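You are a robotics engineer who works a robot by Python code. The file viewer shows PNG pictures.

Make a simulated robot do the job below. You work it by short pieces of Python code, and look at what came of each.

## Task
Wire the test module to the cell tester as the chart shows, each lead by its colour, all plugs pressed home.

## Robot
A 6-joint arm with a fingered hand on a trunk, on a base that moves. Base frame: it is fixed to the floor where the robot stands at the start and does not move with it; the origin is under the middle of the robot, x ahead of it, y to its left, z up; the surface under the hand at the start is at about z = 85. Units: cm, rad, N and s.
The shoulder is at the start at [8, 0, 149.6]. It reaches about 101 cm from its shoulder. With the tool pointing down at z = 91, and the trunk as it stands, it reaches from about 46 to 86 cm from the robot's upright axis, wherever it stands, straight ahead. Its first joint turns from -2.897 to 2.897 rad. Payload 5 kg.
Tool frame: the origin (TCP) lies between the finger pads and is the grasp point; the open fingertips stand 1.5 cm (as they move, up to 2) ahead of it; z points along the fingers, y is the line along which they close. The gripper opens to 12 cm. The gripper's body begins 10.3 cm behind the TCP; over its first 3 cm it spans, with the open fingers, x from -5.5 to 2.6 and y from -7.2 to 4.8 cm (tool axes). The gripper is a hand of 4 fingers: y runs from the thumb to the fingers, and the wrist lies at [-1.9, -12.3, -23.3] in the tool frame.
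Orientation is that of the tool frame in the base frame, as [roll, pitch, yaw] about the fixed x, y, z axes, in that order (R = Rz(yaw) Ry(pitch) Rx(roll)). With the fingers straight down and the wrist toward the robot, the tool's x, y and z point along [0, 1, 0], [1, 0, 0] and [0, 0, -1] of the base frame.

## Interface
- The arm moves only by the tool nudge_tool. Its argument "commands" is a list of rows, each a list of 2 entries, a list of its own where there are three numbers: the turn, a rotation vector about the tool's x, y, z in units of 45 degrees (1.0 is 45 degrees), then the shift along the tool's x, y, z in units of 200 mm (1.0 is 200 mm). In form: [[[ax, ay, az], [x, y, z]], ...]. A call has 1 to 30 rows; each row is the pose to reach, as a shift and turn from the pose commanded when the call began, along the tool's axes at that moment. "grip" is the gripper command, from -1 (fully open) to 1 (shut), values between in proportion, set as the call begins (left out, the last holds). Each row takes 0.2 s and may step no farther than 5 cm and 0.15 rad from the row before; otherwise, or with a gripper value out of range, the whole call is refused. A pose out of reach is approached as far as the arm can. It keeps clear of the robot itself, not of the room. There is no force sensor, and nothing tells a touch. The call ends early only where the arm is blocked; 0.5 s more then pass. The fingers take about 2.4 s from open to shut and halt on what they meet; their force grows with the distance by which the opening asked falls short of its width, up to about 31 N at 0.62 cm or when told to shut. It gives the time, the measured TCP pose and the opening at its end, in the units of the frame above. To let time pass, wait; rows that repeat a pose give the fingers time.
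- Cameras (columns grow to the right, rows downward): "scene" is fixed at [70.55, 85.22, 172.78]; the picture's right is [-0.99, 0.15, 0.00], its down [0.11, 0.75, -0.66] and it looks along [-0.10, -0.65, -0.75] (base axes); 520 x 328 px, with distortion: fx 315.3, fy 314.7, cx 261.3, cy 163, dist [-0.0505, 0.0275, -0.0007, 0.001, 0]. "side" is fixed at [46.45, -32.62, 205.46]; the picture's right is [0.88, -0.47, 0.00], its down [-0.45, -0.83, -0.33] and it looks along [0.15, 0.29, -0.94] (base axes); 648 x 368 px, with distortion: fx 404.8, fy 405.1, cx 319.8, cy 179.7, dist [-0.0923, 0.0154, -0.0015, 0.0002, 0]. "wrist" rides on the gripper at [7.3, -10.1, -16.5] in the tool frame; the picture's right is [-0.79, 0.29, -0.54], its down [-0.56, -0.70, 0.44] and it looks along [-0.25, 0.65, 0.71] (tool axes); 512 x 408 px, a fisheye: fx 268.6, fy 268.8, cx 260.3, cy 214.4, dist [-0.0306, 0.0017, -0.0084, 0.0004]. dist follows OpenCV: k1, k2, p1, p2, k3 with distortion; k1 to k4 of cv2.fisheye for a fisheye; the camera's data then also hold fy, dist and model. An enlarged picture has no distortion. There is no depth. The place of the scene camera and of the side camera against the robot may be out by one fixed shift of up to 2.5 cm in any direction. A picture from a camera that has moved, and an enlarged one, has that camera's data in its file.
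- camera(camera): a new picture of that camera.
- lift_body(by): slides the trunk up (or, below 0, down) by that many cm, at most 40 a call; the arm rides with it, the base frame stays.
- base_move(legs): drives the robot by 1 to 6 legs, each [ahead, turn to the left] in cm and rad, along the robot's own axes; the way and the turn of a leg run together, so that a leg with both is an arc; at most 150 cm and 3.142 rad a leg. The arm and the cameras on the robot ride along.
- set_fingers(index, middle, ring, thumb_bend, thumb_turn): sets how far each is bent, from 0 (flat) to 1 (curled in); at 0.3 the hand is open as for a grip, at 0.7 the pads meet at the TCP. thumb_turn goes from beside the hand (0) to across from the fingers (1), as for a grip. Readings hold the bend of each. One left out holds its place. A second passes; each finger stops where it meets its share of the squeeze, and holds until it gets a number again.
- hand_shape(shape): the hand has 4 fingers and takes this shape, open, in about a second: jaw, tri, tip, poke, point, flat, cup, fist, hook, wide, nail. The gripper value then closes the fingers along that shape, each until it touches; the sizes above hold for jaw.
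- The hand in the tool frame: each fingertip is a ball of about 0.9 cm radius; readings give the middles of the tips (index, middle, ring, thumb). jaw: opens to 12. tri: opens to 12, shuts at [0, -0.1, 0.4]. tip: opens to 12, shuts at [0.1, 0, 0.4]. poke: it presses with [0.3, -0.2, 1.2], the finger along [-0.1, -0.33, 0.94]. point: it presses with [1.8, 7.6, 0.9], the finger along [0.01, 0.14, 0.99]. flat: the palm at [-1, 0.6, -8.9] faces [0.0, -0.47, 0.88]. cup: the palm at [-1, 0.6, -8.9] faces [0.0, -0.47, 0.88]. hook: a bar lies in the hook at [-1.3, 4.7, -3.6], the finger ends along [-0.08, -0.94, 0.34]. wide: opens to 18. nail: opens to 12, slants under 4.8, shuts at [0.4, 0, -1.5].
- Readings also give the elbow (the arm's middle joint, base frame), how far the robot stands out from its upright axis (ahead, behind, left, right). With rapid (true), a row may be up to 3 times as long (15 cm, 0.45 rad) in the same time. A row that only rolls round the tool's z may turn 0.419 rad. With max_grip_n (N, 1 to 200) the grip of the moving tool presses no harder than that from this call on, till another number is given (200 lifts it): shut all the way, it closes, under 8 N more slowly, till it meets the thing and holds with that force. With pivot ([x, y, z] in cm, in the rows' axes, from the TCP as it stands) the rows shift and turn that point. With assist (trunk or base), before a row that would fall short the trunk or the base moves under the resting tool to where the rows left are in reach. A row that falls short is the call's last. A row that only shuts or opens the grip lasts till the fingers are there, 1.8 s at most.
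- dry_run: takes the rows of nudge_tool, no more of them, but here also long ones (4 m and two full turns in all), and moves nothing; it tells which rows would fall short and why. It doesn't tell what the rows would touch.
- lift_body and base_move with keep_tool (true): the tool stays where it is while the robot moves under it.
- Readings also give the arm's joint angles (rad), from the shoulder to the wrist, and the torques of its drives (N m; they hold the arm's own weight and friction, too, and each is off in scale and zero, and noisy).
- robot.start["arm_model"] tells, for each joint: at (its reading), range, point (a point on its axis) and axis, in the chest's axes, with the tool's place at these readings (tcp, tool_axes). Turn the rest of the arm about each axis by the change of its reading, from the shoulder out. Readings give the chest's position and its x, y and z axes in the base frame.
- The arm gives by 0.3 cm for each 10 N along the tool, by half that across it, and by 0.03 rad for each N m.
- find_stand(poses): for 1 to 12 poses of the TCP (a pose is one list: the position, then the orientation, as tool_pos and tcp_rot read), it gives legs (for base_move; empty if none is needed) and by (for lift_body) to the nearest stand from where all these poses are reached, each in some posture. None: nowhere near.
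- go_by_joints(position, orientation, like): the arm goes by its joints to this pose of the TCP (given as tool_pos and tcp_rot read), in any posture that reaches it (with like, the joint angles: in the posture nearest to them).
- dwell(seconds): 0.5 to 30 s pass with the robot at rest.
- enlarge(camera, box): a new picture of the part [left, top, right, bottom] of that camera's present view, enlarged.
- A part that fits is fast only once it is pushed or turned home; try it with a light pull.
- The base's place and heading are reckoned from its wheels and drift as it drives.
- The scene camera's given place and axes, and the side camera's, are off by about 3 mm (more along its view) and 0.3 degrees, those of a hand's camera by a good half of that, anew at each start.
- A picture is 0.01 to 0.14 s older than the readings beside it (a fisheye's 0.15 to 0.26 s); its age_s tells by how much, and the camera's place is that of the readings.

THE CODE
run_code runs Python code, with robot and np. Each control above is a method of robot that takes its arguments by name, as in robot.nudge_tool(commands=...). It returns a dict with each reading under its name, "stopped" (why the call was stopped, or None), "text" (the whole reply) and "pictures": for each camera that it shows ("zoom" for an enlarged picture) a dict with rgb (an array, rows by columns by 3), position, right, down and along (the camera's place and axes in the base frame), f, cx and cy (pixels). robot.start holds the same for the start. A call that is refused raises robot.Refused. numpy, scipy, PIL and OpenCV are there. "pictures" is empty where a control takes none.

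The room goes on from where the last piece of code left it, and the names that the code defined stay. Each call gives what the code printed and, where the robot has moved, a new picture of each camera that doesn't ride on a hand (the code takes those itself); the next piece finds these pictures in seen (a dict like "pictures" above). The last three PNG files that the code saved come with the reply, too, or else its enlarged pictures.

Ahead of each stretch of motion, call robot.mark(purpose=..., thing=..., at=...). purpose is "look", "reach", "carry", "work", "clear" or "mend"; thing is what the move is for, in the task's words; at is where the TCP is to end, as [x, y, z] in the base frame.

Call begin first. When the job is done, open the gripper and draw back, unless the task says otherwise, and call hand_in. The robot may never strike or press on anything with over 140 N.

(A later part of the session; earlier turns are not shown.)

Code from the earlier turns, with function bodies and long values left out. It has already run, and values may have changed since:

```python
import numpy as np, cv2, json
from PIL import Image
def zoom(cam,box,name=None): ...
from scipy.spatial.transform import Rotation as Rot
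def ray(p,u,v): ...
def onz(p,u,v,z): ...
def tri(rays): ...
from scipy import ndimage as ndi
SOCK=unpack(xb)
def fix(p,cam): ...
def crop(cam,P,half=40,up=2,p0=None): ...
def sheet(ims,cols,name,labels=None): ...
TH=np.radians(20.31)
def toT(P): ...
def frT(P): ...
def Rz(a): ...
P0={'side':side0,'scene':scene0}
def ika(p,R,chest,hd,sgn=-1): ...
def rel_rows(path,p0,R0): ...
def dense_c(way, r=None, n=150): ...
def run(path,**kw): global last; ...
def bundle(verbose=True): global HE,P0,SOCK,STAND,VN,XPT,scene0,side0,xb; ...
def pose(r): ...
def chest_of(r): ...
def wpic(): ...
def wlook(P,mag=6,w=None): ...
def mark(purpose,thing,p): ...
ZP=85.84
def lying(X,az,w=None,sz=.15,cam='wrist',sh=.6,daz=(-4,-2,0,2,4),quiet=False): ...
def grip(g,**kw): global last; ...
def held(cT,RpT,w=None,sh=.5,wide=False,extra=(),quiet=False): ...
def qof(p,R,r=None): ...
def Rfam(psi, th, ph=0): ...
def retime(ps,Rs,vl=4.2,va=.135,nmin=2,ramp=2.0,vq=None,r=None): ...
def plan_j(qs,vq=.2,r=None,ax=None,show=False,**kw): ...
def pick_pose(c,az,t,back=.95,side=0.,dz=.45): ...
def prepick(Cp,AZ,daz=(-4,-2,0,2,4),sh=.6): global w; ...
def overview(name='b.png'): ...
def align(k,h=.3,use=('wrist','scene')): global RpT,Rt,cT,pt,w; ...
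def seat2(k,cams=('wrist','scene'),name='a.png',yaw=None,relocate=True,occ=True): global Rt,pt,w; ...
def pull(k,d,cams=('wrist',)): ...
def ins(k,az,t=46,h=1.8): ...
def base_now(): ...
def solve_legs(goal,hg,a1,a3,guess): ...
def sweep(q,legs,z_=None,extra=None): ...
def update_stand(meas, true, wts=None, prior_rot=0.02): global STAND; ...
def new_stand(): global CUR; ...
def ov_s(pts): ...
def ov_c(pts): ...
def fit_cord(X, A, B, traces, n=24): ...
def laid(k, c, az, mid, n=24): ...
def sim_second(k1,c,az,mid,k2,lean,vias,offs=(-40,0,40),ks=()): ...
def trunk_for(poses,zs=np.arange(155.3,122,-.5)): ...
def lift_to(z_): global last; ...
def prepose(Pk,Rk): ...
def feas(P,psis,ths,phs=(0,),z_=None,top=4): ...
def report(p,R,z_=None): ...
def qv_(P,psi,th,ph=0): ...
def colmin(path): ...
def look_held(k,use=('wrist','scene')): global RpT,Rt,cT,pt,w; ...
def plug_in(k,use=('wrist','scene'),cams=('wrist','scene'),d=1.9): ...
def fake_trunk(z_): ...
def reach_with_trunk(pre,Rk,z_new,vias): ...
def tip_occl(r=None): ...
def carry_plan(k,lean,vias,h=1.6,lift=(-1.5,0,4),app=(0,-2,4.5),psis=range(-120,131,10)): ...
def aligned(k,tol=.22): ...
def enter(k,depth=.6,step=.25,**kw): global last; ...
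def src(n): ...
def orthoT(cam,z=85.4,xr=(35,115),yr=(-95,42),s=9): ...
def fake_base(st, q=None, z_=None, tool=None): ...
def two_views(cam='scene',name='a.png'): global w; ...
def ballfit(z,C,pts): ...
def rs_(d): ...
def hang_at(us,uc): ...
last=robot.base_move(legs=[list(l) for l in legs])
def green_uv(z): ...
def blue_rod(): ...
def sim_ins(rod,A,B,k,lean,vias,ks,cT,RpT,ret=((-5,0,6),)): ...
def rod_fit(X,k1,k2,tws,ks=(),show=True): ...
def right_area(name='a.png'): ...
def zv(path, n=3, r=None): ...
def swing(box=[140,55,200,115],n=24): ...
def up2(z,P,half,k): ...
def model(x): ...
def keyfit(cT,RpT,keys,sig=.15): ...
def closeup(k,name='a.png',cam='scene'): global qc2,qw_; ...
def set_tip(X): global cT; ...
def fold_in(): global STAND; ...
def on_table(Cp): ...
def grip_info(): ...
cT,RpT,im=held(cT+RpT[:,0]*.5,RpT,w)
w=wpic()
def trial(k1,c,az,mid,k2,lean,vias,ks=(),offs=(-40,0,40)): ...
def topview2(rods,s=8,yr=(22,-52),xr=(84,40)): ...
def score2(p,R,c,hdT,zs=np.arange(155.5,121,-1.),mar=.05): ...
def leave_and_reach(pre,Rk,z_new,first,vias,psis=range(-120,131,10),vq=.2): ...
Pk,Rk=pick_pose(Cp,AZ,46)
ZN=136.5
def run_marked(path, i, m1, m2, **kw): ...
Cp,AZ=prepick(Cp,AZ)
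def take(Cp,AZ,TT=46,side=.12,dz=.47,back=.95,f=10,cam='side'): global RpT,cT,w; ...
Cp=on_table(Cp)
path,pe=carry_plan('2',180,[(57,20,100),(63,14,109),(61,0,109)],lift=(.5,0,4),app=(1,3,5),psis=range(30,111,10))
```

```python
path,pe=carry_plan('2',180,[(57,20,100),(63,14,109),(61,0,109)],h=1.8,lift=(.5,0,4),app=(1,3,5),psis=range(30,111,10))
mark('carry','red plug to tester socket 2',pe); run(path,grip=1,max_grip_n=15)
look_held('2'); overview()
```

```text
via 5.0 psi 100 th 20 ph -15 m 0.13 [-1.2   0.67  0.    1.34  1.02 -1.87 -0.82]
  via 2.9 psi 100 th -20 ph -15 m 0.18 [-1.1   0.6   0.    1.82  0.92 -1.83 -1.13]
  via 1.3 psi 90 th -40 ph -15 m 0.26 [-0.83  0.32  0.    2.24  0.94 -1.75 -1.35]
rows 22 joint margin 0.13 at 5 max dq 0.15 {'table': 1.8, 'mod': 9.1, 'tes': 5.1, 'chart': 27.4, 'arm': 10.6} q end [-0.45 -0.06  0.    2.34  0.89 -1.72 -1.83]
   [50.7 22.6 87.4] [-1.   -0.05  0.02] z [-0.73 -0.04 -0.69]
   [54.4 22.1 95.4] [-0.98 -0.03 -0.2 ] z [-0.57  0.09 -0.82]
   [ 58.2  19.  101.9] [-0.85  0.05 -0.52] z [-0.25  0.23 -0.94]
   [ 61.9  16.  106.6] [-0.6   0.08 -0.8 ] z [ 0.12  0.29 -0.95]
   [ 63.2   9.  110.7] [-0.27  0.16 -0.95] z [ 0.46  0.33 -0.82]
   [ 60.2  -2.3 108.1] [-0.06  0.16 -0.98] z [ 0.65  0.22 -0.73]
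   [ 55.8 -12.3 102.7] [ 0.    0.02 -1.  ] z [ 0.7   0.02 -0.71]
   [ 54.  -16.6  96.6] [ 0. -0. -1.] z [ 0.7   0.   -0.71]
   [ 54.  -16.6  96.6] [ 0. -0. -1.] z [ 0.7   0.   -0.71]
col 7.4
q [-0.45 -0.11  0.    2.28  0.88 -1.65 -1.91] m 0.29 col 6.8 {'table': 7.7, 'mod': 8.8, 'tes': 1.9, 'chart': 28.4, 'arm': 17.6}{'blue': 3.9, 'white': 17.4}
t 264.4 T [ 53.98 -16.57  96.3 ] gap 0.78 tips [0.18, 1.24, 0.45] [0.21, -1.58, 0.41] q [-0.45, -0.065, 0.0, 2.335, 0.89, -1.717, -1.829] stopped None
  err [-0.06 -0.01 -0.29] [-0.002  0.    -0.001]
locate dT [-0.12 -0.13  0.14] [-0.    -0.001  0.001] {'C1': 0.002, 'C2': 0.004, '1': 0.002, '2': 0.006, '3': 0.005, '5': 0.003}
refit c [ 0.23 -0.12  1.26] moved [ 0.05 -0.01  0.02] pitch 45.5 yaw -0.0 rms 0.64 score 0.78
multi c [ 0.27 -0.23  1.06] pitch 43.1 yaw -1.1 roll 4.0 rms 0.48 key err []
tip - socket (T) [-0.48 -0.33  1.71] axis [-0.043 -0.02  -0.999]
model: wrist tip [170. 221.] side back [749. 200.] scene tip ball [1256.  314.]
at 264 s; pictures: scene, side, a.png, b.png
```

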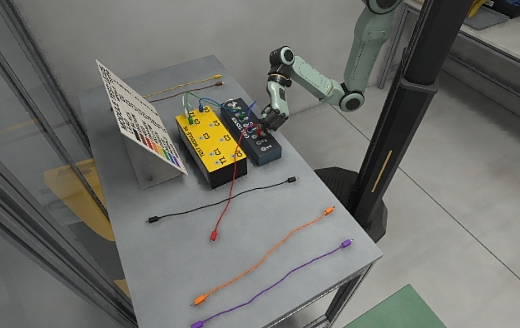

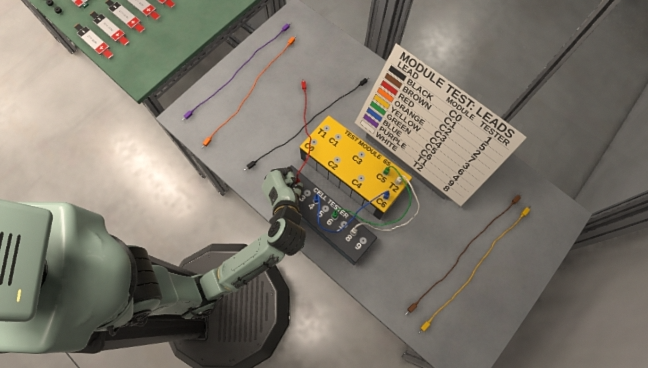

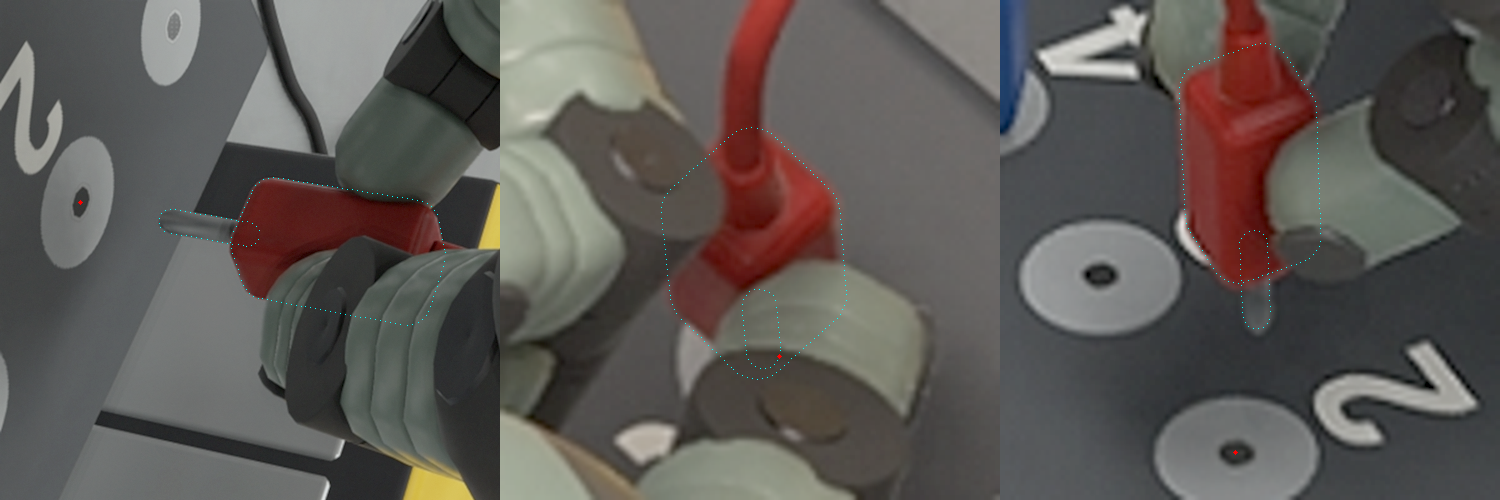

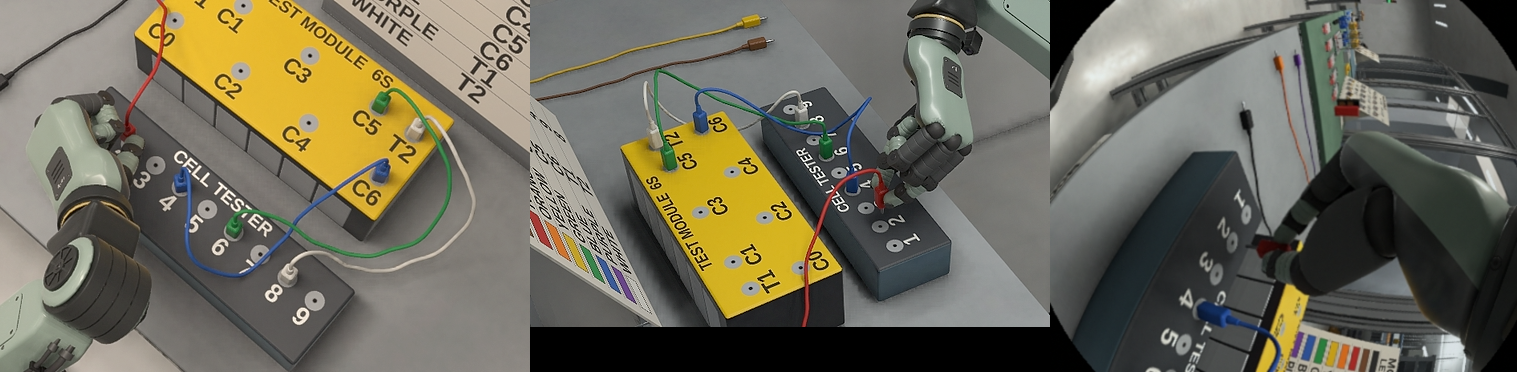

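```python
align('2',.4); closeup('2','b.png')
```

```text
t 265.3 T [ 54.43 -16.18  94.95] gap 0.78 tips [0.18, 1.24, 0.45] [0.21, -1.58, 0.41] q [-0.442, -0.106, 0.0, 2.299, 0.918, -1.639, -1.902] stopped None
  tq [0.44, 7.28, -0.52, 9.46, 1.64, 1.1, 0.16]
locate dT [-0.21 -0.17  0.15] [-0.    -0.     0.002] {'C2': 0.0, '1': 0.008, '2': 0.005, '3': 0.004, '5': 0.001}
multi c [ 0.27 -0.22  1.07] pitch 43.3 yaw -1.2 roll 3.7 rms 0.47 key err []
tip - socket (T) [0.04 0.12 0.38] axis [ 0.001  0.004 -1.   ]
model: wrist tip [170. 221.] side back [747. 207.] scene tip ball [1257.  314.]
tip - socket [0.04 0.12 0.38] axis [ 0.001  0.004 -1.   ]
at 265 s; pictures: scene, side, a.png, b.png
```

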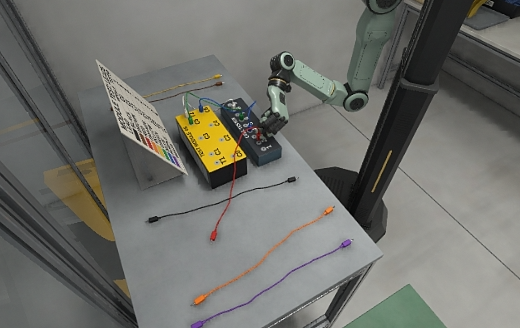

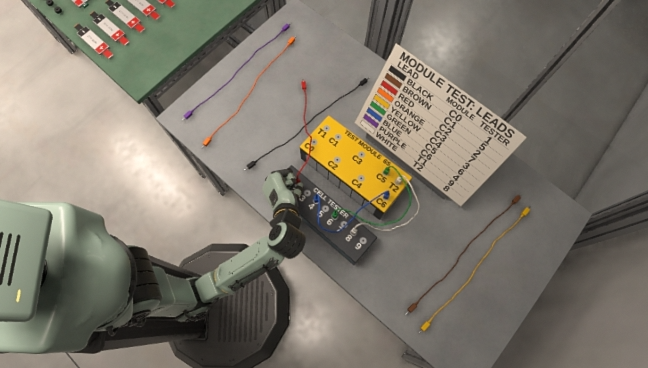

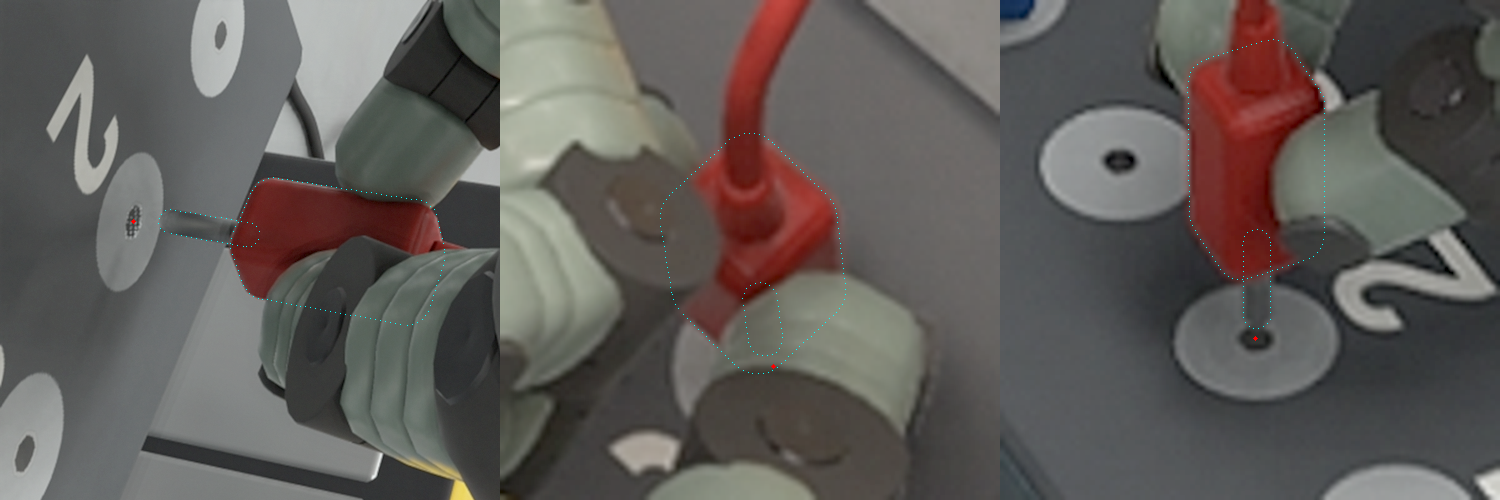

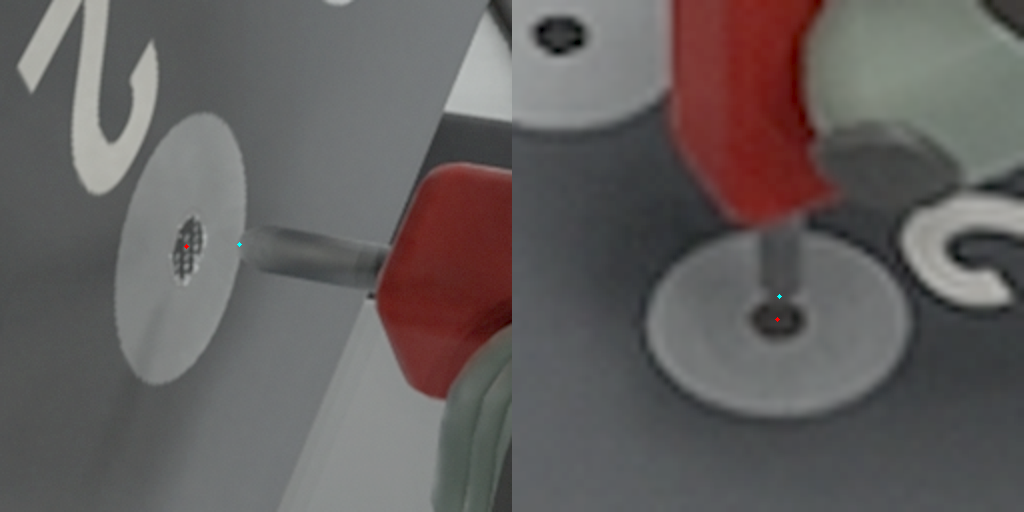

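```python
g=plug_in('2'); print(g)
if g and g[0]<.08:
    Image.open('a.png').save('b.png'); g=pull('2',1.35,('wrist','scene')); print(g)
```

```text
t 267.4 T [ 54.25 -16.42  93.98] gap 0.84 tips [0.18, 1.24, 0.45] [0.16, -1.44, 0.34] q [-0.436, -0.119, 0.0, 2.278, 0.92, -1.62, -1.934] stopped None
locate dT [-0.   -0.03  0.22] [-0.001 -0.001  0.002] {'1': 0.004, '3': 0.006, '5': 0.003}
multi c [ 0.24 -0.27  0.96] pitch 40.0 yaw -2.0 roll -3.7 rms 0.66 key err []
tip - socket (T) [-0.14 -0.08 -0.42] axis [-0.054 -0.012 -0.998]
model: wrist tip [167. 219.] side back [754. 201.] scene tip ball [1252.  315.]
t 269.2 T [ 54.44 -16.31  92.95] gap 0.85 tips [0.3, 1.23, 0.54] [0.12, -1.45, 0.2] q [-0.435, -0.133, 0.0, 2.248, 0.927, -1.59, -1.972] stopped None
  tq [1.58, 1.91, -0.51, 1.71, -1.87, -0.66, 0.43]
seat 2 wrist gap -0.00 yaw 92 rms 0.44 score 1.00
seat 2 scene gap -0.03 yaw 93 rms 0.63 score 1.00
[np.float64(-0.0030091102159965186), np.float64(-0.028012552498650027)]
t 270.3 T [ 54.31 -16.26  93.25] gap 0.83 tips [0.3, 1.23, 0.54] [0.09, -1.53, 0.3] q [-0.44, -0.127, 0.0, 2.264, 0.913, -1.607, -1.948] stopped None
  tq [0.1, 10.18, -0.77, 11.84, 2.42, 1.98, 0.0]
seat 2 wrist gap -0.00 yaw 93 rms 0.42 score 1.00
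seat 2 scene gap -0.02 yaw 94 rms 0.57 score 1.00
[np.float64(-0.0023114946521344258), np.float64(-0.019019206339602017)]
at 270 s; pictures: scene, side, c.png, b.png, a.png
```

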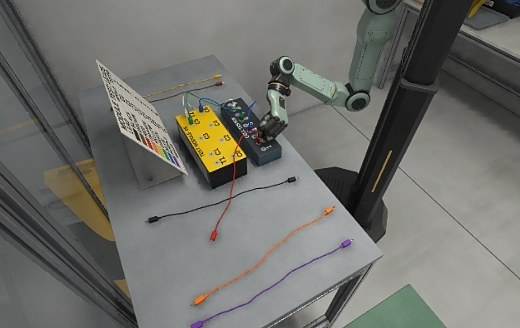

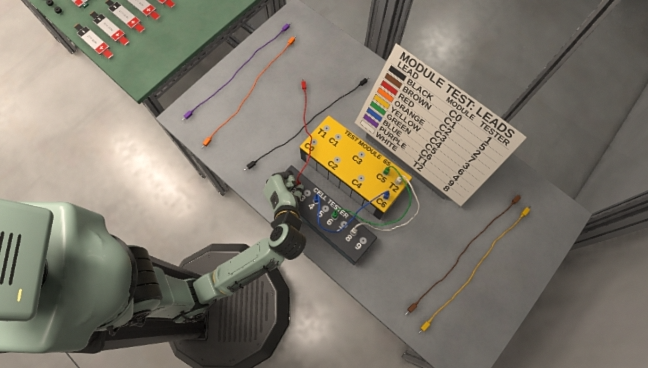

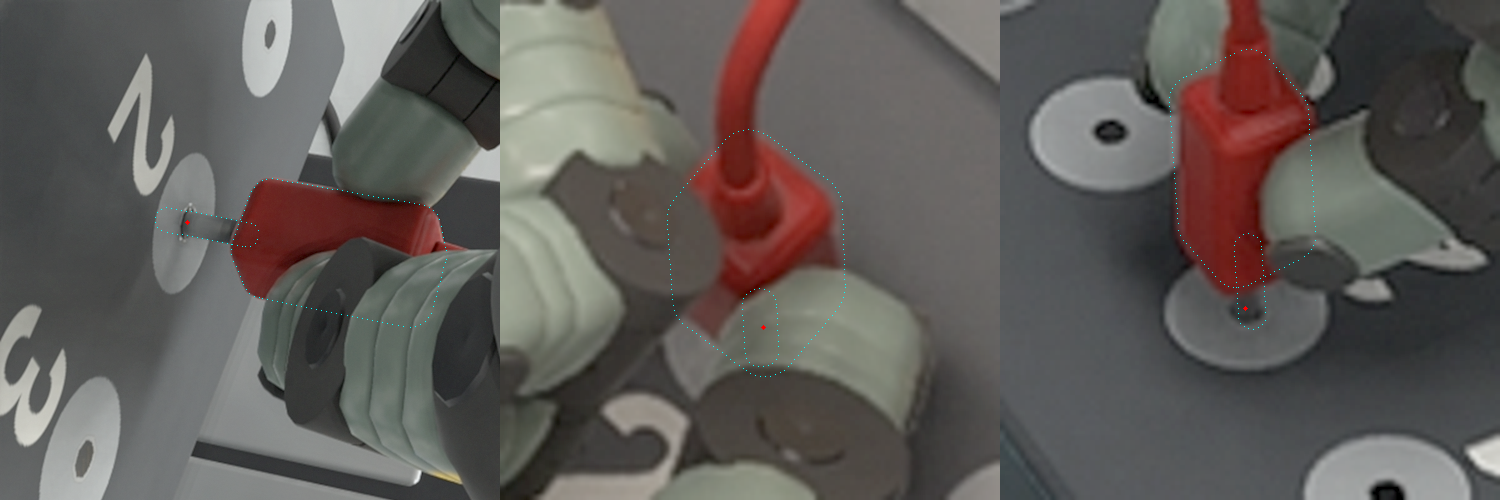

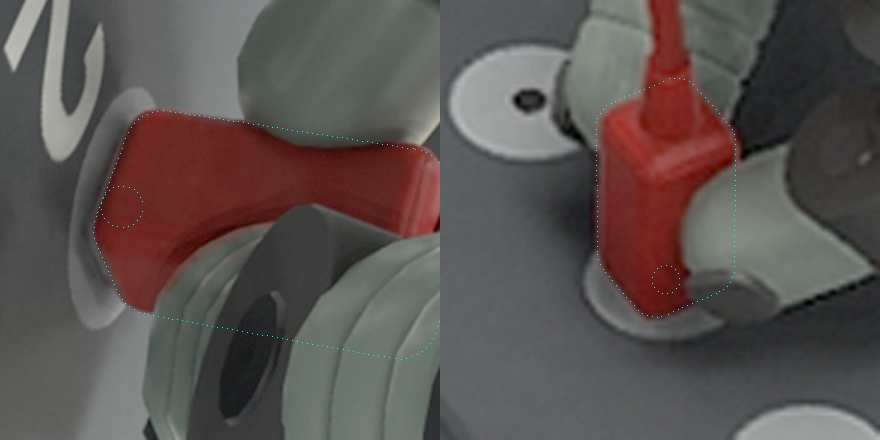

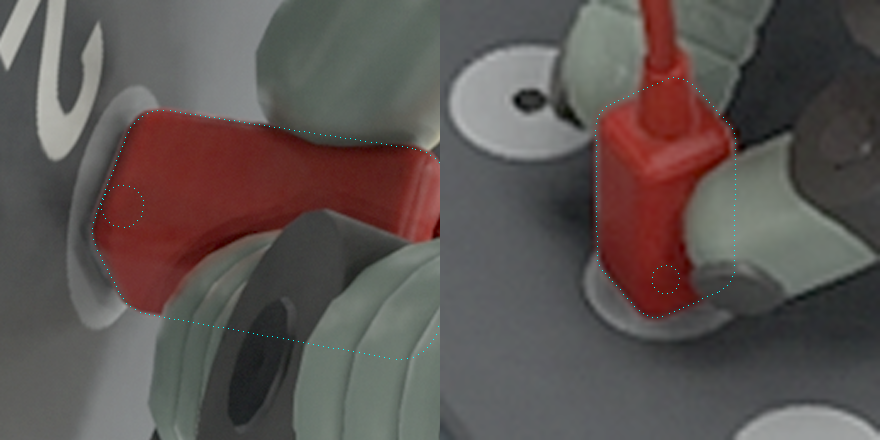

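```python
Cp,AZ,_=lying(XPT['orange_n'],188,cam='side',sz=.05); Pk,Rk=pick_pose(Cp,AZ,46); pre=prepose(Pk,Rk)
for z_ in (136.5,138,139.5): print(z_,report(Pk,Rk,z_)[:60],report(pre,Rk,z_)[:60])
Cr,Ar,_=lying(onz(P0['side'],304,84,ZP),38,cam='side',sz=.05,daz=range(-12,13,4),sh=1.)
path=leave_and_reach(pre,Rk,136.5,[(-3.5,.5,5)],[(52,-2,102),(53,11,97)],psis=range(50,121,10))
```

```text
lying T [47.13 17.26 85.83] az 185.3 rms 0.65 score 0.87
136.5 q [-1.25  0.62  0.    0.93  0.93 -1.92 -0.8 ] m 0.08 col 9.8 q [-1.24  0.66  0.    0.93  0.94 -1.95 -0.77] m 0.05 col 10.
138 q [-1.25  0.63  0.    0.87  0.91 -1.89 -0.84] m 0.11 col 9.8 q [-1.24  0.67  0.    0.87  0.92 -1.92 -0.82] m 0.08 col 10.
139.5 q [-1.25  0.64  0.    0.8   0.9  -1.86 -0.89] m 0.15 col 9.9 q [-1.24  0.68  0.    0.81  0.91 -1.89 -0.86] m 0.12 col 10.
lying T [83.81  7.76 85.83] az 50.4 rms 0.61 score 0.84
  via 5.6 psi 100 th -40 ph -15 m 0.19 [-0.72  0.07  0.    2.31  1.11 -1.81 -1.59]
  via 3.6 psi 100 th 0 ph -15 m 0.11 [-1.08  0.36  0.    1.84  0.98 -1.9  -1.03]
rows 20 joint margin 0.05 at 19 max dq 0.15 {'table': 3.1, 'mod': 9.1, 'tes': 2.2, 'chart': 24.7, 'arm': 8.7} q end [-1.24  0.66  0.    0.93  0.94 -1.95 -0.77]
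   [ 53.8 -16.3  93.7]  z [ 0.73  0.01 -0.69]
   [ 50.8 -13.2  98.9]  z [ 0.7   0.1  -0.71]
   [ 52.1  -1.5 102. ]  z [ 0.55  0.37 -0.75]
   [52.7  6.4 99.6]  z [ 0.22  0.34 -0.91]
   [53.1 12.4 96.1]  z [-0.13  0.22 -0.97]
   [52.  16.6 92.1]  z [-0.48  0.06 -0.88]
   [49.8 17.5 88.9]  z [-0.7  -0.06 -0.71]
   [49.7 17.5 88.7]  z [-0.72 -0.07 -0.69]
col 6.1
at 270 s; pictures: 1386_zoom.png, 1387_zoom.png
```

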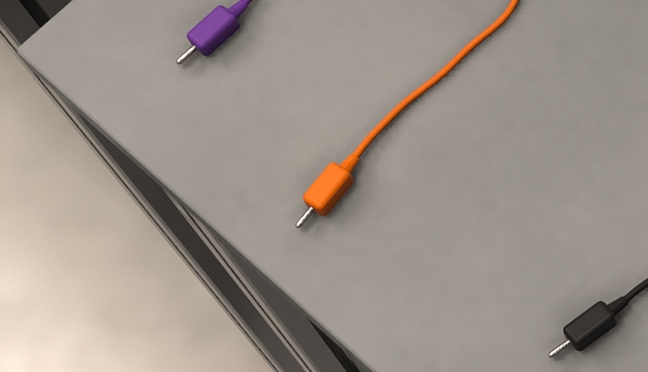

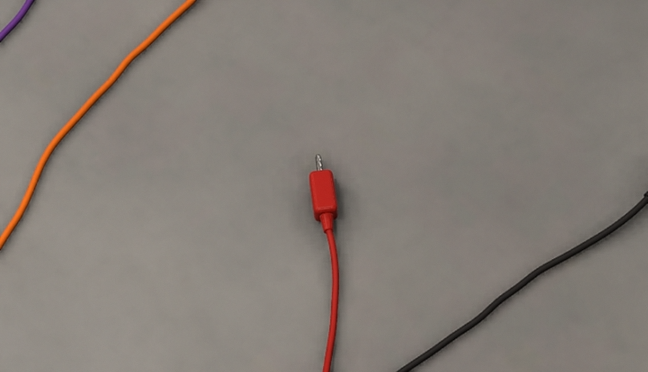

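```python
r_=robot.dry_run(commands=rel_rows(path,*pose(last))); print(r_['text'][:400])
if 'short' not in r_['text'] or 'no row' in r_['text'].lower() or 'none' in r_['text'].lower():
    mark('reach','orange lead (letting go of the red plug on the way)',Pk); run(path,grip=.54,max_grip_n=8)
    Cp,AZ=prepick(Cp,AZ); print(last['joint torques']); overview()
```

```text
every row is in reach
fingertips at the last pose, as now bent (base frame): [[39.2, 33.3, 88.6], [45.5, 34.7, 92.8], [47.6, 35.5, 91.8], [40.7, 31.0, 88.6]]
t 276.6 T [49.79 17.37 88.78] gap 2.48 tips [0.08, 2.27, 0.48] [0.05, -2.37, 0.38] q [-1.243, 0.663, 0.0, 0.934, 0.939, -1.957, -0.773] stopped None
  err [ 0.13 -0.12  0.1 ] [ 0.005 -0.005  0.004]
lying T [47.6  17.35 85.74] az 187.9 rms 0.37 score 0.82
[0.6, 24.78, -0.68, 8.83, 1.87, -0.42, 0.07]
at 277 s; pictures: scene, side, a.png, b.png
```

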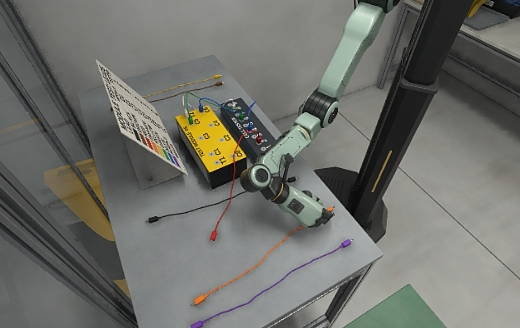

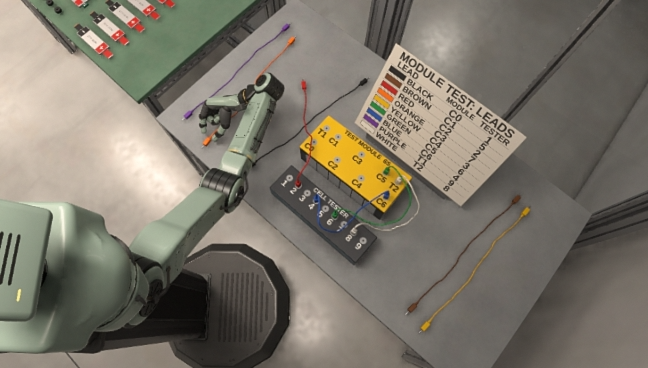

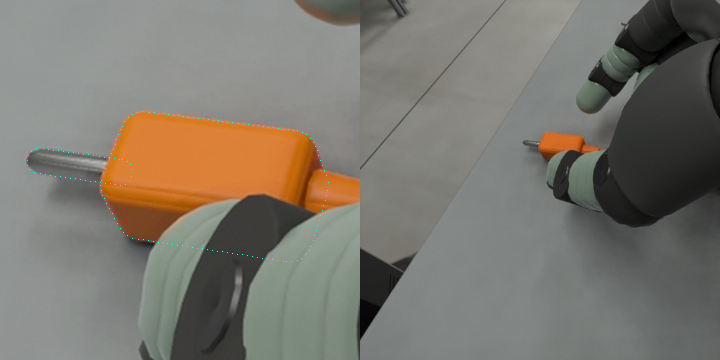

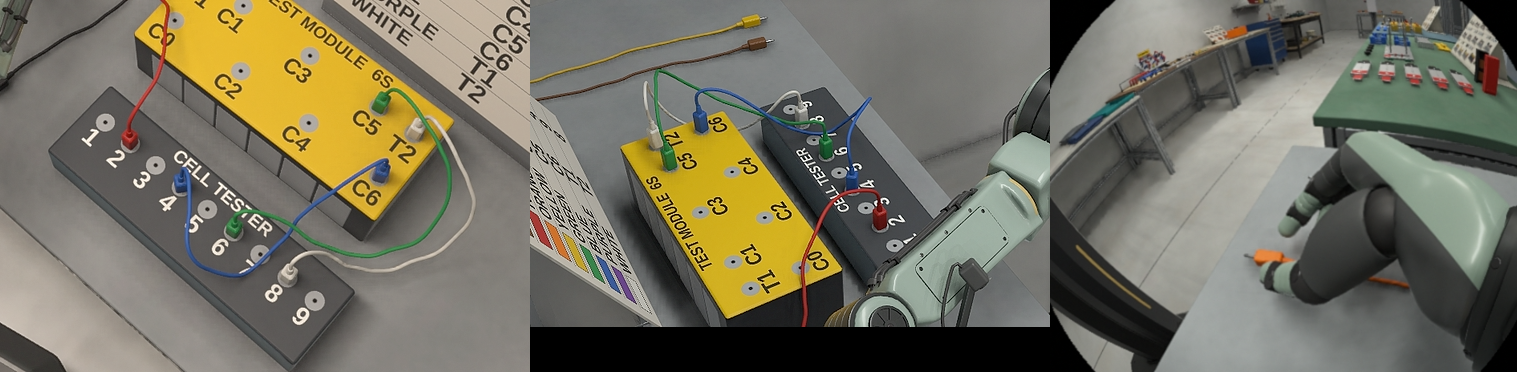

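```python
Cp=on_table(Cp); take(Cp,AZ,dz=.42,back=1.0)
```

```text
t 277.7 T [48.51 17.6  86.48] gap 2.5 tips [0.08, 2.27, 0.48] [0.09, -2.36, 0.41] q [-1.262, 0.67, 0.0, 0.848, 0.909, -1.93, -0.845] stopped None
  err [-0.11  0.04  0.22] [-0.005  0.003 -0.004]
  tq [-0.64, 21.71, -0.49, 7.29, 1.06, -0.22, -0.14]
t 278.4 T [48.63 17.52 86.37] gap 1.01 tips [0.2, 1.28, 0.45] [0.16, -1.66, 0.4] q [-1.262, 0.668, 0.0, 0.85, 0.908, -1.93, -0.843] stopped None
held c [ 0.36 -0.05  1.16] pitch 46.5 yaw 0.1 roll -1.1 rms 0.31 score 0.78
tips in plug frame [[-0.62, -1.34, 0.35], [-0.69, 1.6, 0.41]]
at 278 s; pictures: scene, side, a.png
```

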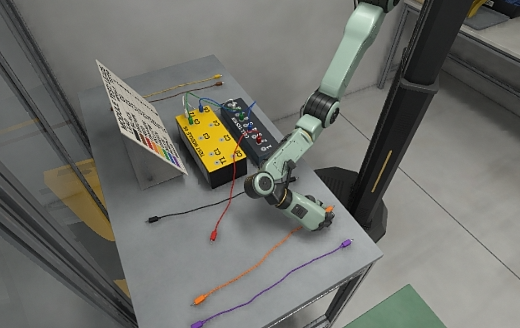

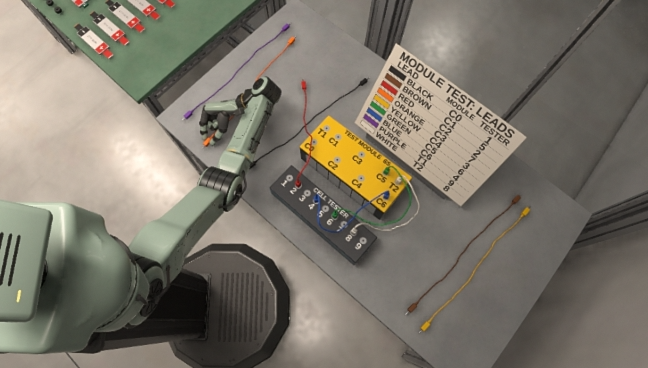

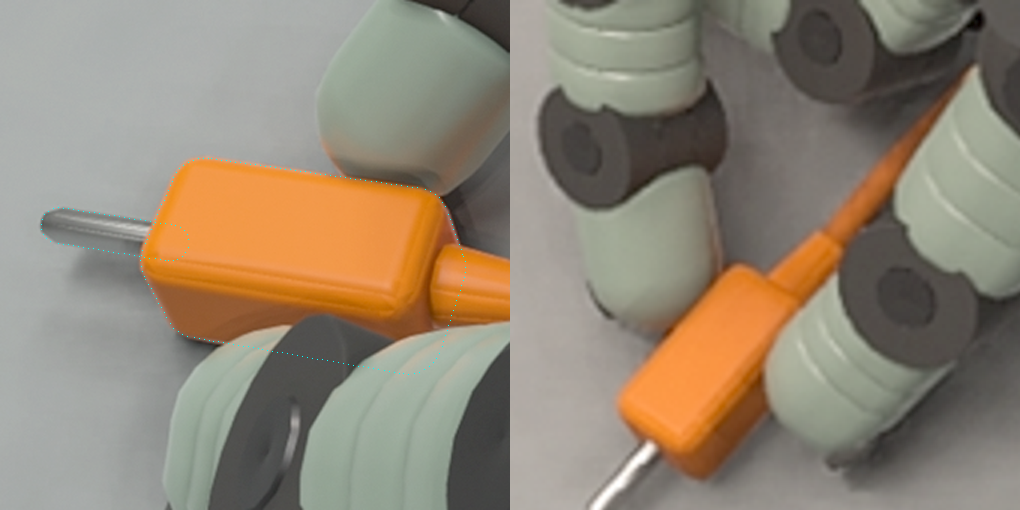

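```python
p_,R_=pose(last); ch,hd=chest_of(last)
qs=[qof(p_+frT([1,0,3]),R_@Rot.from_euler('x',-.06).as_matrix()),qv_([58,19,99],96,18,-16),qv_([71,21,112],92,-18,-18),qv_([82,21.5,125.5],84,-46,-16)]
print(np.array(qs).round(2))
path1=plan_j(qs,show=True,ax=RpT[:,0],vq=.16,vl=3.6,ramp=4); print(colmin(path1))
r2=fake_base(base_now(),qs[-1],155.6); ch,hd=chest_of(r2)
for P in ([76,0,150],[72,-25,150],[72,-48,149],[72,-55,138]):
    print(P,[(psi,[round(ika(frT(P),Rfam(psi,-48,ph),ch,hd)[1],2) for ph in (-15,-25,-35)]) for psi in (30,45,60,75)])
```

```text
[[-1.23  0.67  0.    0.93  0.97 -1.96 -0.78]
 [-1.17  0.62  0.    1.39  1.01 -1.82 -0.82]
 [-1.17  0.79  0.    1.5   0.82 -1.63 -1.09]
 [-1.21  0.97  0.    1.47  0.54 -1.41 -1.29]]
rows 20 joint margin 0.05 at 2 max dq 0.11 {'table': 1.2, 'mod': 13.4, 'tes': 18.7, 'chart': 24.2, 'arm': 9.4} q end [-1.21  0.97  0.    1.47  0.54 -1.41 -1.29]
   [48.7 17.5 86.8] [-0.99 -0.12  0.  ] z [-0.72 -0.09 -0.69]
   [51.9 17.6 91.6] [-0.99 -0.05 -0.11] z [-0.64  0.03 -0.76]
   [57.5 18.7 98.3] [-0.9   0.09 -0.42] z [-0.35  0.22 -0.91]
   [ 64.2  20.5 105.1] [-0.7   0.17 -0.69] z [-0.02  0.31 -0.95]
   [ 71.3  21.  112.3] [-0.44  0.21 -0.87] z [ 0.3   0.32 -0.9 ]
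   [ 78.   21.4 120. ] [-0.15  0.22 -0.96] z [ 0.57  0.27 -0.78]
   [ 81.8  21.5 125.2] [ 0.03  0.2  -0.98] z [ 0.71  0.21 -0.67]
   [ 82.   21.5 125.5] [ 0.04  0.2  -0.98] z [ 0.72  0.2  -0.67]
9.9
[76, 0, 150] [(30, [np.float64(0.27), np.float64(0.36), np.float64(0.41)]), (45, [np.float64(0.24), np.float64(0.35), np.float64(0.43)]), (60, [np.float64(0.23), np.float64(0.35), np.float64(0.48)]), (75, [np.float64(0.24), np.float64(0.34), np.float64(0.44)])]
[72, -25, 150] [(30, [np.float64(0.09), np.float64(0.21), np.float64(0.29)]), (45, [np.float64(0.11), np.float64(0.24), np.float64(0.38)]), (60, [np.float64(0.13), np.float64(0.25), np.float64(0.34)]), (75, [np.float64(0.13), np.float64(0.2), np.float64(0.24)])]
[72, -48, 149] [(30, [np.float64(0.27), np.float64(0.38), np.float64(0.47)]), (45, [np.float64(0.26), np.float64(0.33), np.float64(0.38)]), (60, [np.float64(0.2), np.float64(0.23), np.float64(0.23)]), (75, [np.float64(0.11), np.float64(0.09), np.float64(0.05)])]
[72, -55, 138] [(30, [np.float64(0.49), np.float64(0.55), np.float64(0.58)]), (45, [np.float64(0.41), np.float64(0.42), np.float64(0.41)]), (60, [np.float64(0.29), np.float64(0.27), np.float64(0.22)]), (75, [np.float64(0.15), np.float64(0.1), np.float64(-0.32)])]
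at 278 s; pictures: none, as the robot has not moved
```

```python
mark('carry','orange lead',path1[-1][0]+[0,0,19]); run([pose(last)]*2+path1,grip=1,max_grip_n=15)
if not last['stopped']: lift_to(155.6)
w=wpic(); cT,RpT,im=held(cT,RpT,w); grip_info(); Image.fromarray(im).save('b.png')
```

```text
t 283.2 T [ 81.82  21.47 125.39] gap 0.9 tips [0.21, 1.18, 0.52] [0.32, -1.58, 0.36] q [-1.215, 0.963, 0.0, 1.485, 0.546, -1.41, -1.285] stopped None
  err [-0.19 -0.02 -0.11] [0.004 0.004 0.006]
t 286.2 T [ 81.73  21.56 144.63] gap 0.91 tips [0.21, 1.18, 0.52] [0.32, -1.58, 0.36] q [-1.215, 0.965, 0.0, 1.489, 0.546, -1.414, -1.283] stopped None
held c [ 0.44 -0.24  1.26] pitch 41.1 yaw 1.8 roll 1.5 rms 0.35 score 0.90
tips in plug frame [[-0.61, -1.43, 0.45], [-0.72, 1.33, 0.56]]
at 286 s; pictures: scene, side, b.png
```

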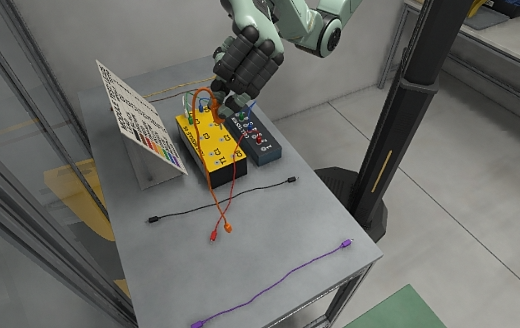

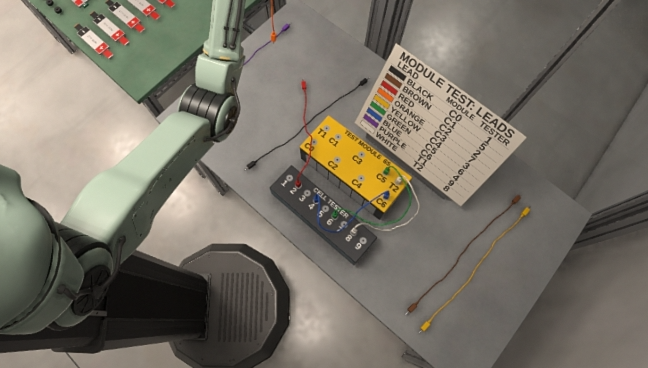

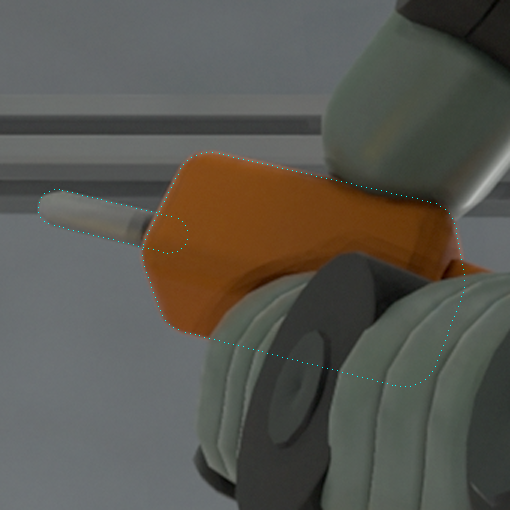

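```python
def col_uv(z,col,k=7):
    a=z['rgb'].astype(int)
    m={'orange':(a[...,0]-a[...,2]>70)&(a[...,1]-a[...,2]>25)&(a[...,0]-a[...,1]>35),'yellow':(a[...,0]-a[...,2]>60)&(a[...,1]-a[...,2]>50)&(a[...,0]-a[...,1]<45),
       'brown':(a[...,0]-a[...,2]>18)&(a[...,0]-a[...,1]>12)&(a[...,0]<150),'purple':(a[...,2]-a[...,1]>30)&(a[...,0]-a[...,1]>10)}[col]
    m=ndi.binary_opening(m,np.ones((k,k))); y,x=np.nonzero(m); return (x.mean(),y.mean()) if len(x) else (np.nan,np.nan)
o=[];o2=[]
for i in range(16):
    z=fix(zoom('scene',[205,205,255,250]),'scene'); o.append(col_uv(z,'orange',15)); z2=fix(zoom('side',[245,15,305,60]),'side'); o2.append(col_uv(z2,'orange',13))
o=np.array(o); o2=np.array(o2); print(o.min(0),o.max(0),o2.min(0),o2.max(0))
X,e=tri([ray(z,*((o.min(0)+o.max(0))/2)),ray(z2,*((o2.min(0)+o2.max(0))/2))]); print(toT(X),e,toT(X-pose(last)[0]))
ch,hd=chest_of(last)
qs=[qv_([75.5,0,149.5],68,-48,-22),qv_([72,-25,150.5],55,-48,-24),qv_([71,-48,148],46,-48,-20),qv_([71.5,-56,139],48,-47,-12),qv_([71.5,-56.5,130],52,-46,-6)]
print(np.array(qs).round(2)); path=zv(plan_j(qs,show=True,ax=RpT[:,0],vq=.14,vl=4.4,ramp=4)); print(len(path),colmin(path))
```

```text
[172.647 236.66 ] [174.381 239.742] [345.093 111.205] [345.709 112.857]
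[ 85.206  19.118 104.734] [np.float64(0.0026798098111092176), np.float64(0.002679809811133957)] [  3.476  -2.445 -39.896]
[[-0.9   0.83  0.    2.03  0.66 -1.7  -1.1 ]
 [-0.41  0.82  0.    2.1   0.95 -1.78 -1.09]
 [-0.07  0.88  0.    1.81  1.02 -1.72 -1.33]
 [-0.01  0.82  0.    1.63  0.93 -1.66 -1.56]
 [-0.03  0.71  0.    1.59  0.85 -1.59 -1.7 ]]
rows 26 joint margin 0.23 at 12 max dq 0.11 {'table': 44.4, 'mod': 37.1, 'tes': 42.2, 'chart': 27.5, 'arm': 33.4} q end [-0.03  0.71  0.    1.59  0.85 -1.59 -1.7 ]
   [ 81.5  21.2 144.8] [-0.05  0.23 -0.97] z [ 0.72  0.21 -0.67]
   [ 78.4  14.7 147.5] [-0.02  0.26 -0.97] z [ 0.74  0.19 -0.64]
   [ 75.6   2.2 149.4] [ 0.04  0.28 -0.96] z [ 0.78  0.11 -0.62]
   [ 74.8 -10.6 150. ] [ 0.07  0.28 -0.96] z [ 0.79  0.03 -0.62]
   [ 72.3 -23.3 150.5] [ 0.11  0.28 -0.95] z [ 0.79 -0.04 -0.61]
   [ 71.3 -36.  150.2] [ 0.14  0.26 -0.96] z [ 0.77 -0.16 -0.62]
   [ 71.  -48.3 147.8] [ 0.14  0.22 -0.97] z [ 0.74 -0.24 -0.63]
   [ 71.5 -56.2 138.5] [ 0.07  0.15 -0.99] z [ 0.67 -0.33 -0.67]
   [ 71.5 -56.6 130.5] [ 0.02  0.12 -0.99] z [ 0.63 -0.36 -0.69]
   [ 71.5 -56.5 130. ] [ 0.02  0.11 -0.99] z [ 0.63 -0.36 -0.69]
29 11.2
at 290 s; pictures: 1437_zoom.png, 1438_zoom.png, 1439_zoom.png
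```

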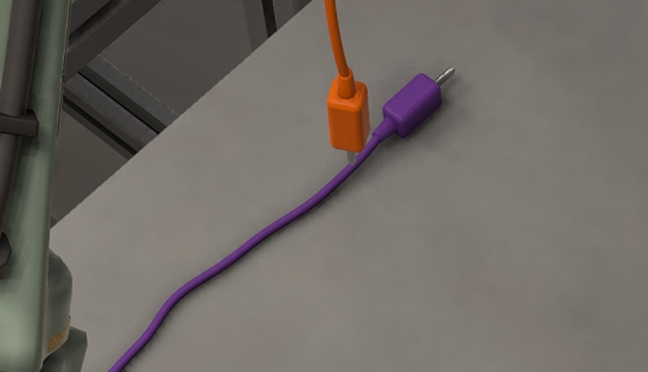

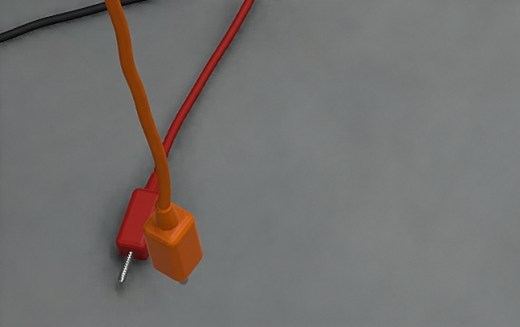

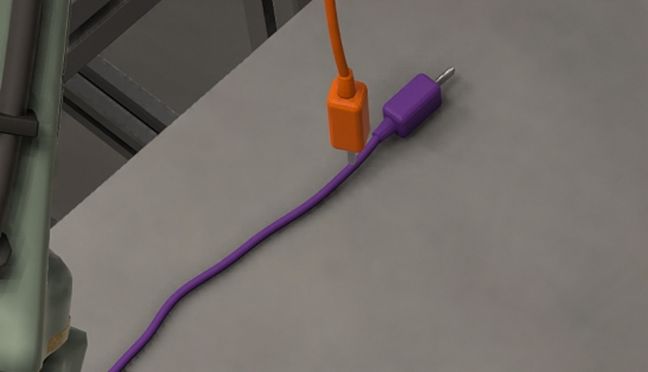

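```python
qs=[qv_([75.5,0,150.5],68,-48,-22),qv_([72,-25,152],55,-48,-25),qv_([71,-47,150.5],46,-48,-21),qv_([71.5,-56,140],48,-47,-12),qv_([71.5,-56.2,129.5],52,-46,-6)]
path=zv(plan_j(qs,vq=.14,vl=4.5,ramp=4)); print(len(path),colmin(path))
mark('carry','orange lead',path[-1][0]); run(path)
o=[]
for i in range(20):
    z=fix(zoom('scene',[140,55,200,115]),'scene'); o.append(col_uv(z,'orange',9))
o=np.array(o); print(o.min(0),o.max(0)); u=(o.min(0)+o.max(0))/2; p_,R_=pose(last); print(toT(onz(z,*u,p_[2]-39.9)))
w=wpic(); zz=wlook(frT([74,-58,89]),2.5,w); uw=col_uv(zz,'orange',9); X,e=tri([ray(z,*u),ray(zz,*uw)]); print(toT(X),e)
sheet([cv2.copyMakeBorder((255*(z_['rgb']/255.)**.7).astype(np.uint8),0,512,0,512,0)[:512,:512] for z_ in (z,zz)],2,'a.png')
```

```text
rows 26 joint margin 0.23 at 12 max dq 0.11 {'table': 43.9, 'mod': 36.5, 'tes': 41.7, 'chart': 27.2, 'arm': 33.1} q end [-0.03  0.7   0.    1.59  0.85 -1.59 -1.71]
29 11.2
t 296.5 T [ 71.37 -56.25 129.87] gap 0.81 tips [0.21, 1.18, 0.52] [0.32, -1.58, 0.36] q [-0.03, 0.691, 0.0, 1.609, 0.848, -1.588, -1.702] stopped None
  err [-0.13 -0.03  0.37] [-0.004 -0.008 -0.004]
[390.071 294.446] [403.47  303.324]
[ 68.374 -46.93   89.97 ]
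[nan nan nan] [np.float64(nan), np.float64(nan)]
at 298 s; pictures: scene, side, a.png
```

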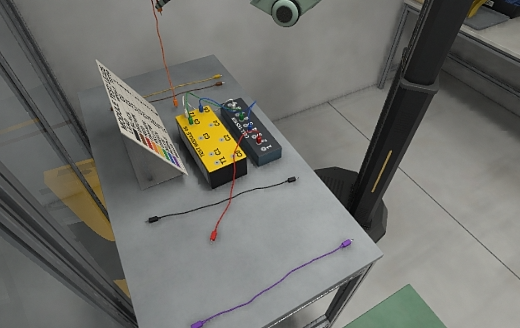

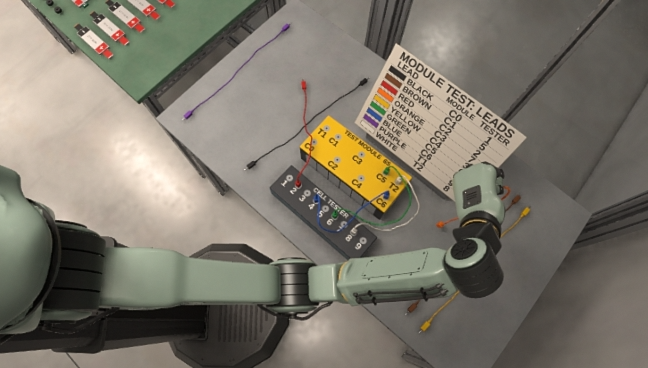

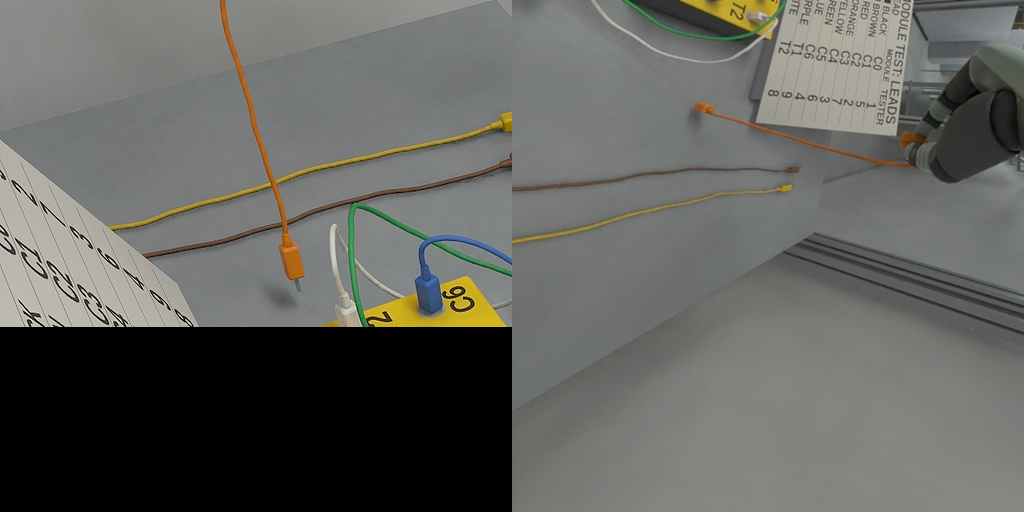

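```python
def track(box,col,n=24,k=9,keep=None):
    o=[]
    for i in range(n):
        z=fix(zoom('scene',box),'scene'); a=z['rgb'].astype(float)+1
        if col=='orange': m=(a[...,0]/a[...,1]>1.45)&(a[...,0]/a[...,2]>2.6)&(a[...,0]>130)
        elif col=='yellow': m=(a[...,0]/a[...,1]<1.35)&(a[...,0]/a[...,2]>2.2)
        elif col=='brown': m=(a[...,0]/a[...,1]>1.25)&(a[...,0]/a[...,2]>1.4)&(a[...,0]<150)
        elif col=='purple': m=(a[...,2]/a[...,1]>1.5)&(a[...,0]/a[...,1]>1.2)
        if keep: mm=np.zeros_like(m); mm[keep[1]:keep[3],keep[0]:keep[2]]=1; m&=mm
        y,x=np.nonzero(ndi.binary_opening(m,np.ones((k,k)))); o.append((x.mean(),y.mean()) if len(x) else (np.nan,np.nan))
    o=np.array(o); print(o.round(0).tolist()); return z,(np.nanmin(o,0)+np.nanmax(o,0))/2,np.nanmax(o,0)-np.nanmin(o,0)
z,u,amp=track([140,55,200,115],'orange',n=30,keep=(150,100,335,325)); print(toT(onz(z,*u,pose(last)[0][2]-39.9)),amp)
```

```text
[[285.0, 235.0], [285.0, 235.0], [285.0, 235.0], [285.0, 235.0], [285.0, 235.0], [285.0, 235.0], [284.0, 235.0], [284.0, 234.0], [285.0, 234.0], [285.0, 234.0], [285.0, 234.0], [284.0, 234.0], [285.0, 234.0], [285.0, 234.0], [285.0, 234.0], [285.0, 234.0], [285.0, 234.0], [285.0, 234.0], [285.0, 234.0], [284.0, 234.0], [285.0, 234.0], [285.0, 234.0], [285.0, 234.0], [284.0, 234.0], [285.0, 234.0], [285.0, 234.0], [285.0, 234.0], [285.0, 234.0], [285.0, 234.0], [285.0, 234.0]]
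[ 73.389 -58.75   89.97 ] [0.486 1.067]
at 302 s; pictures: 1491_zoom.png, 1492_zoom.png, 1493_zoom.png
```

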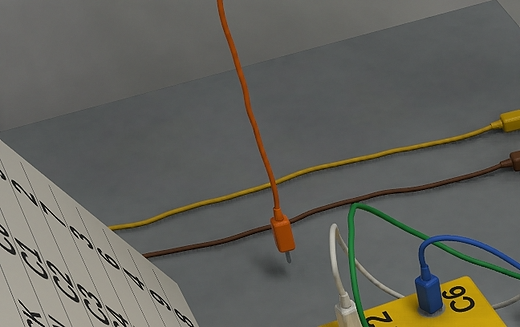

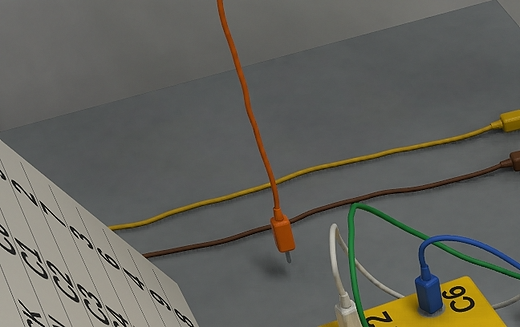

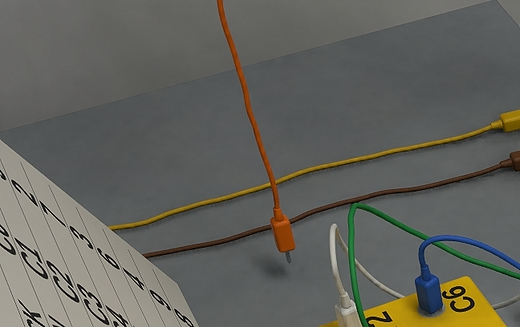

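```python
P=SOCK['7']+[0,0,2.5]; A7=crop('side',P,150,2); B7=crop('scene',P,150,2)
sheet([(255*(q['rgb']/255.)**.7).astype(np.uint8) for q in (A7,B7)],2,'b.png')
for y_ in (20,45,70): seat2('8',('side','scene'),yaw=TH+np.radians(y_),occ=False)
```

```text
seat 8 side gap 0.09 yaw 5 rms 0.49 score 0.64
seat 8 scene gap 0.47 yaw 21 rms 0.68 score 0.83
seat 8 side gap -0.38 yaw 28 rms 0.76 score 0.49
seat 8 scene gap 0.41 yaw 37 rms 0.71 score 0.83
seat 8 side gap 0.15 yaw 92 rms 0.63 score 0.57
seat 8 scene gap 0.30 yaw 93 rms 0.81 score 0.75
at 302 s; pictures: b.png, a.png
```

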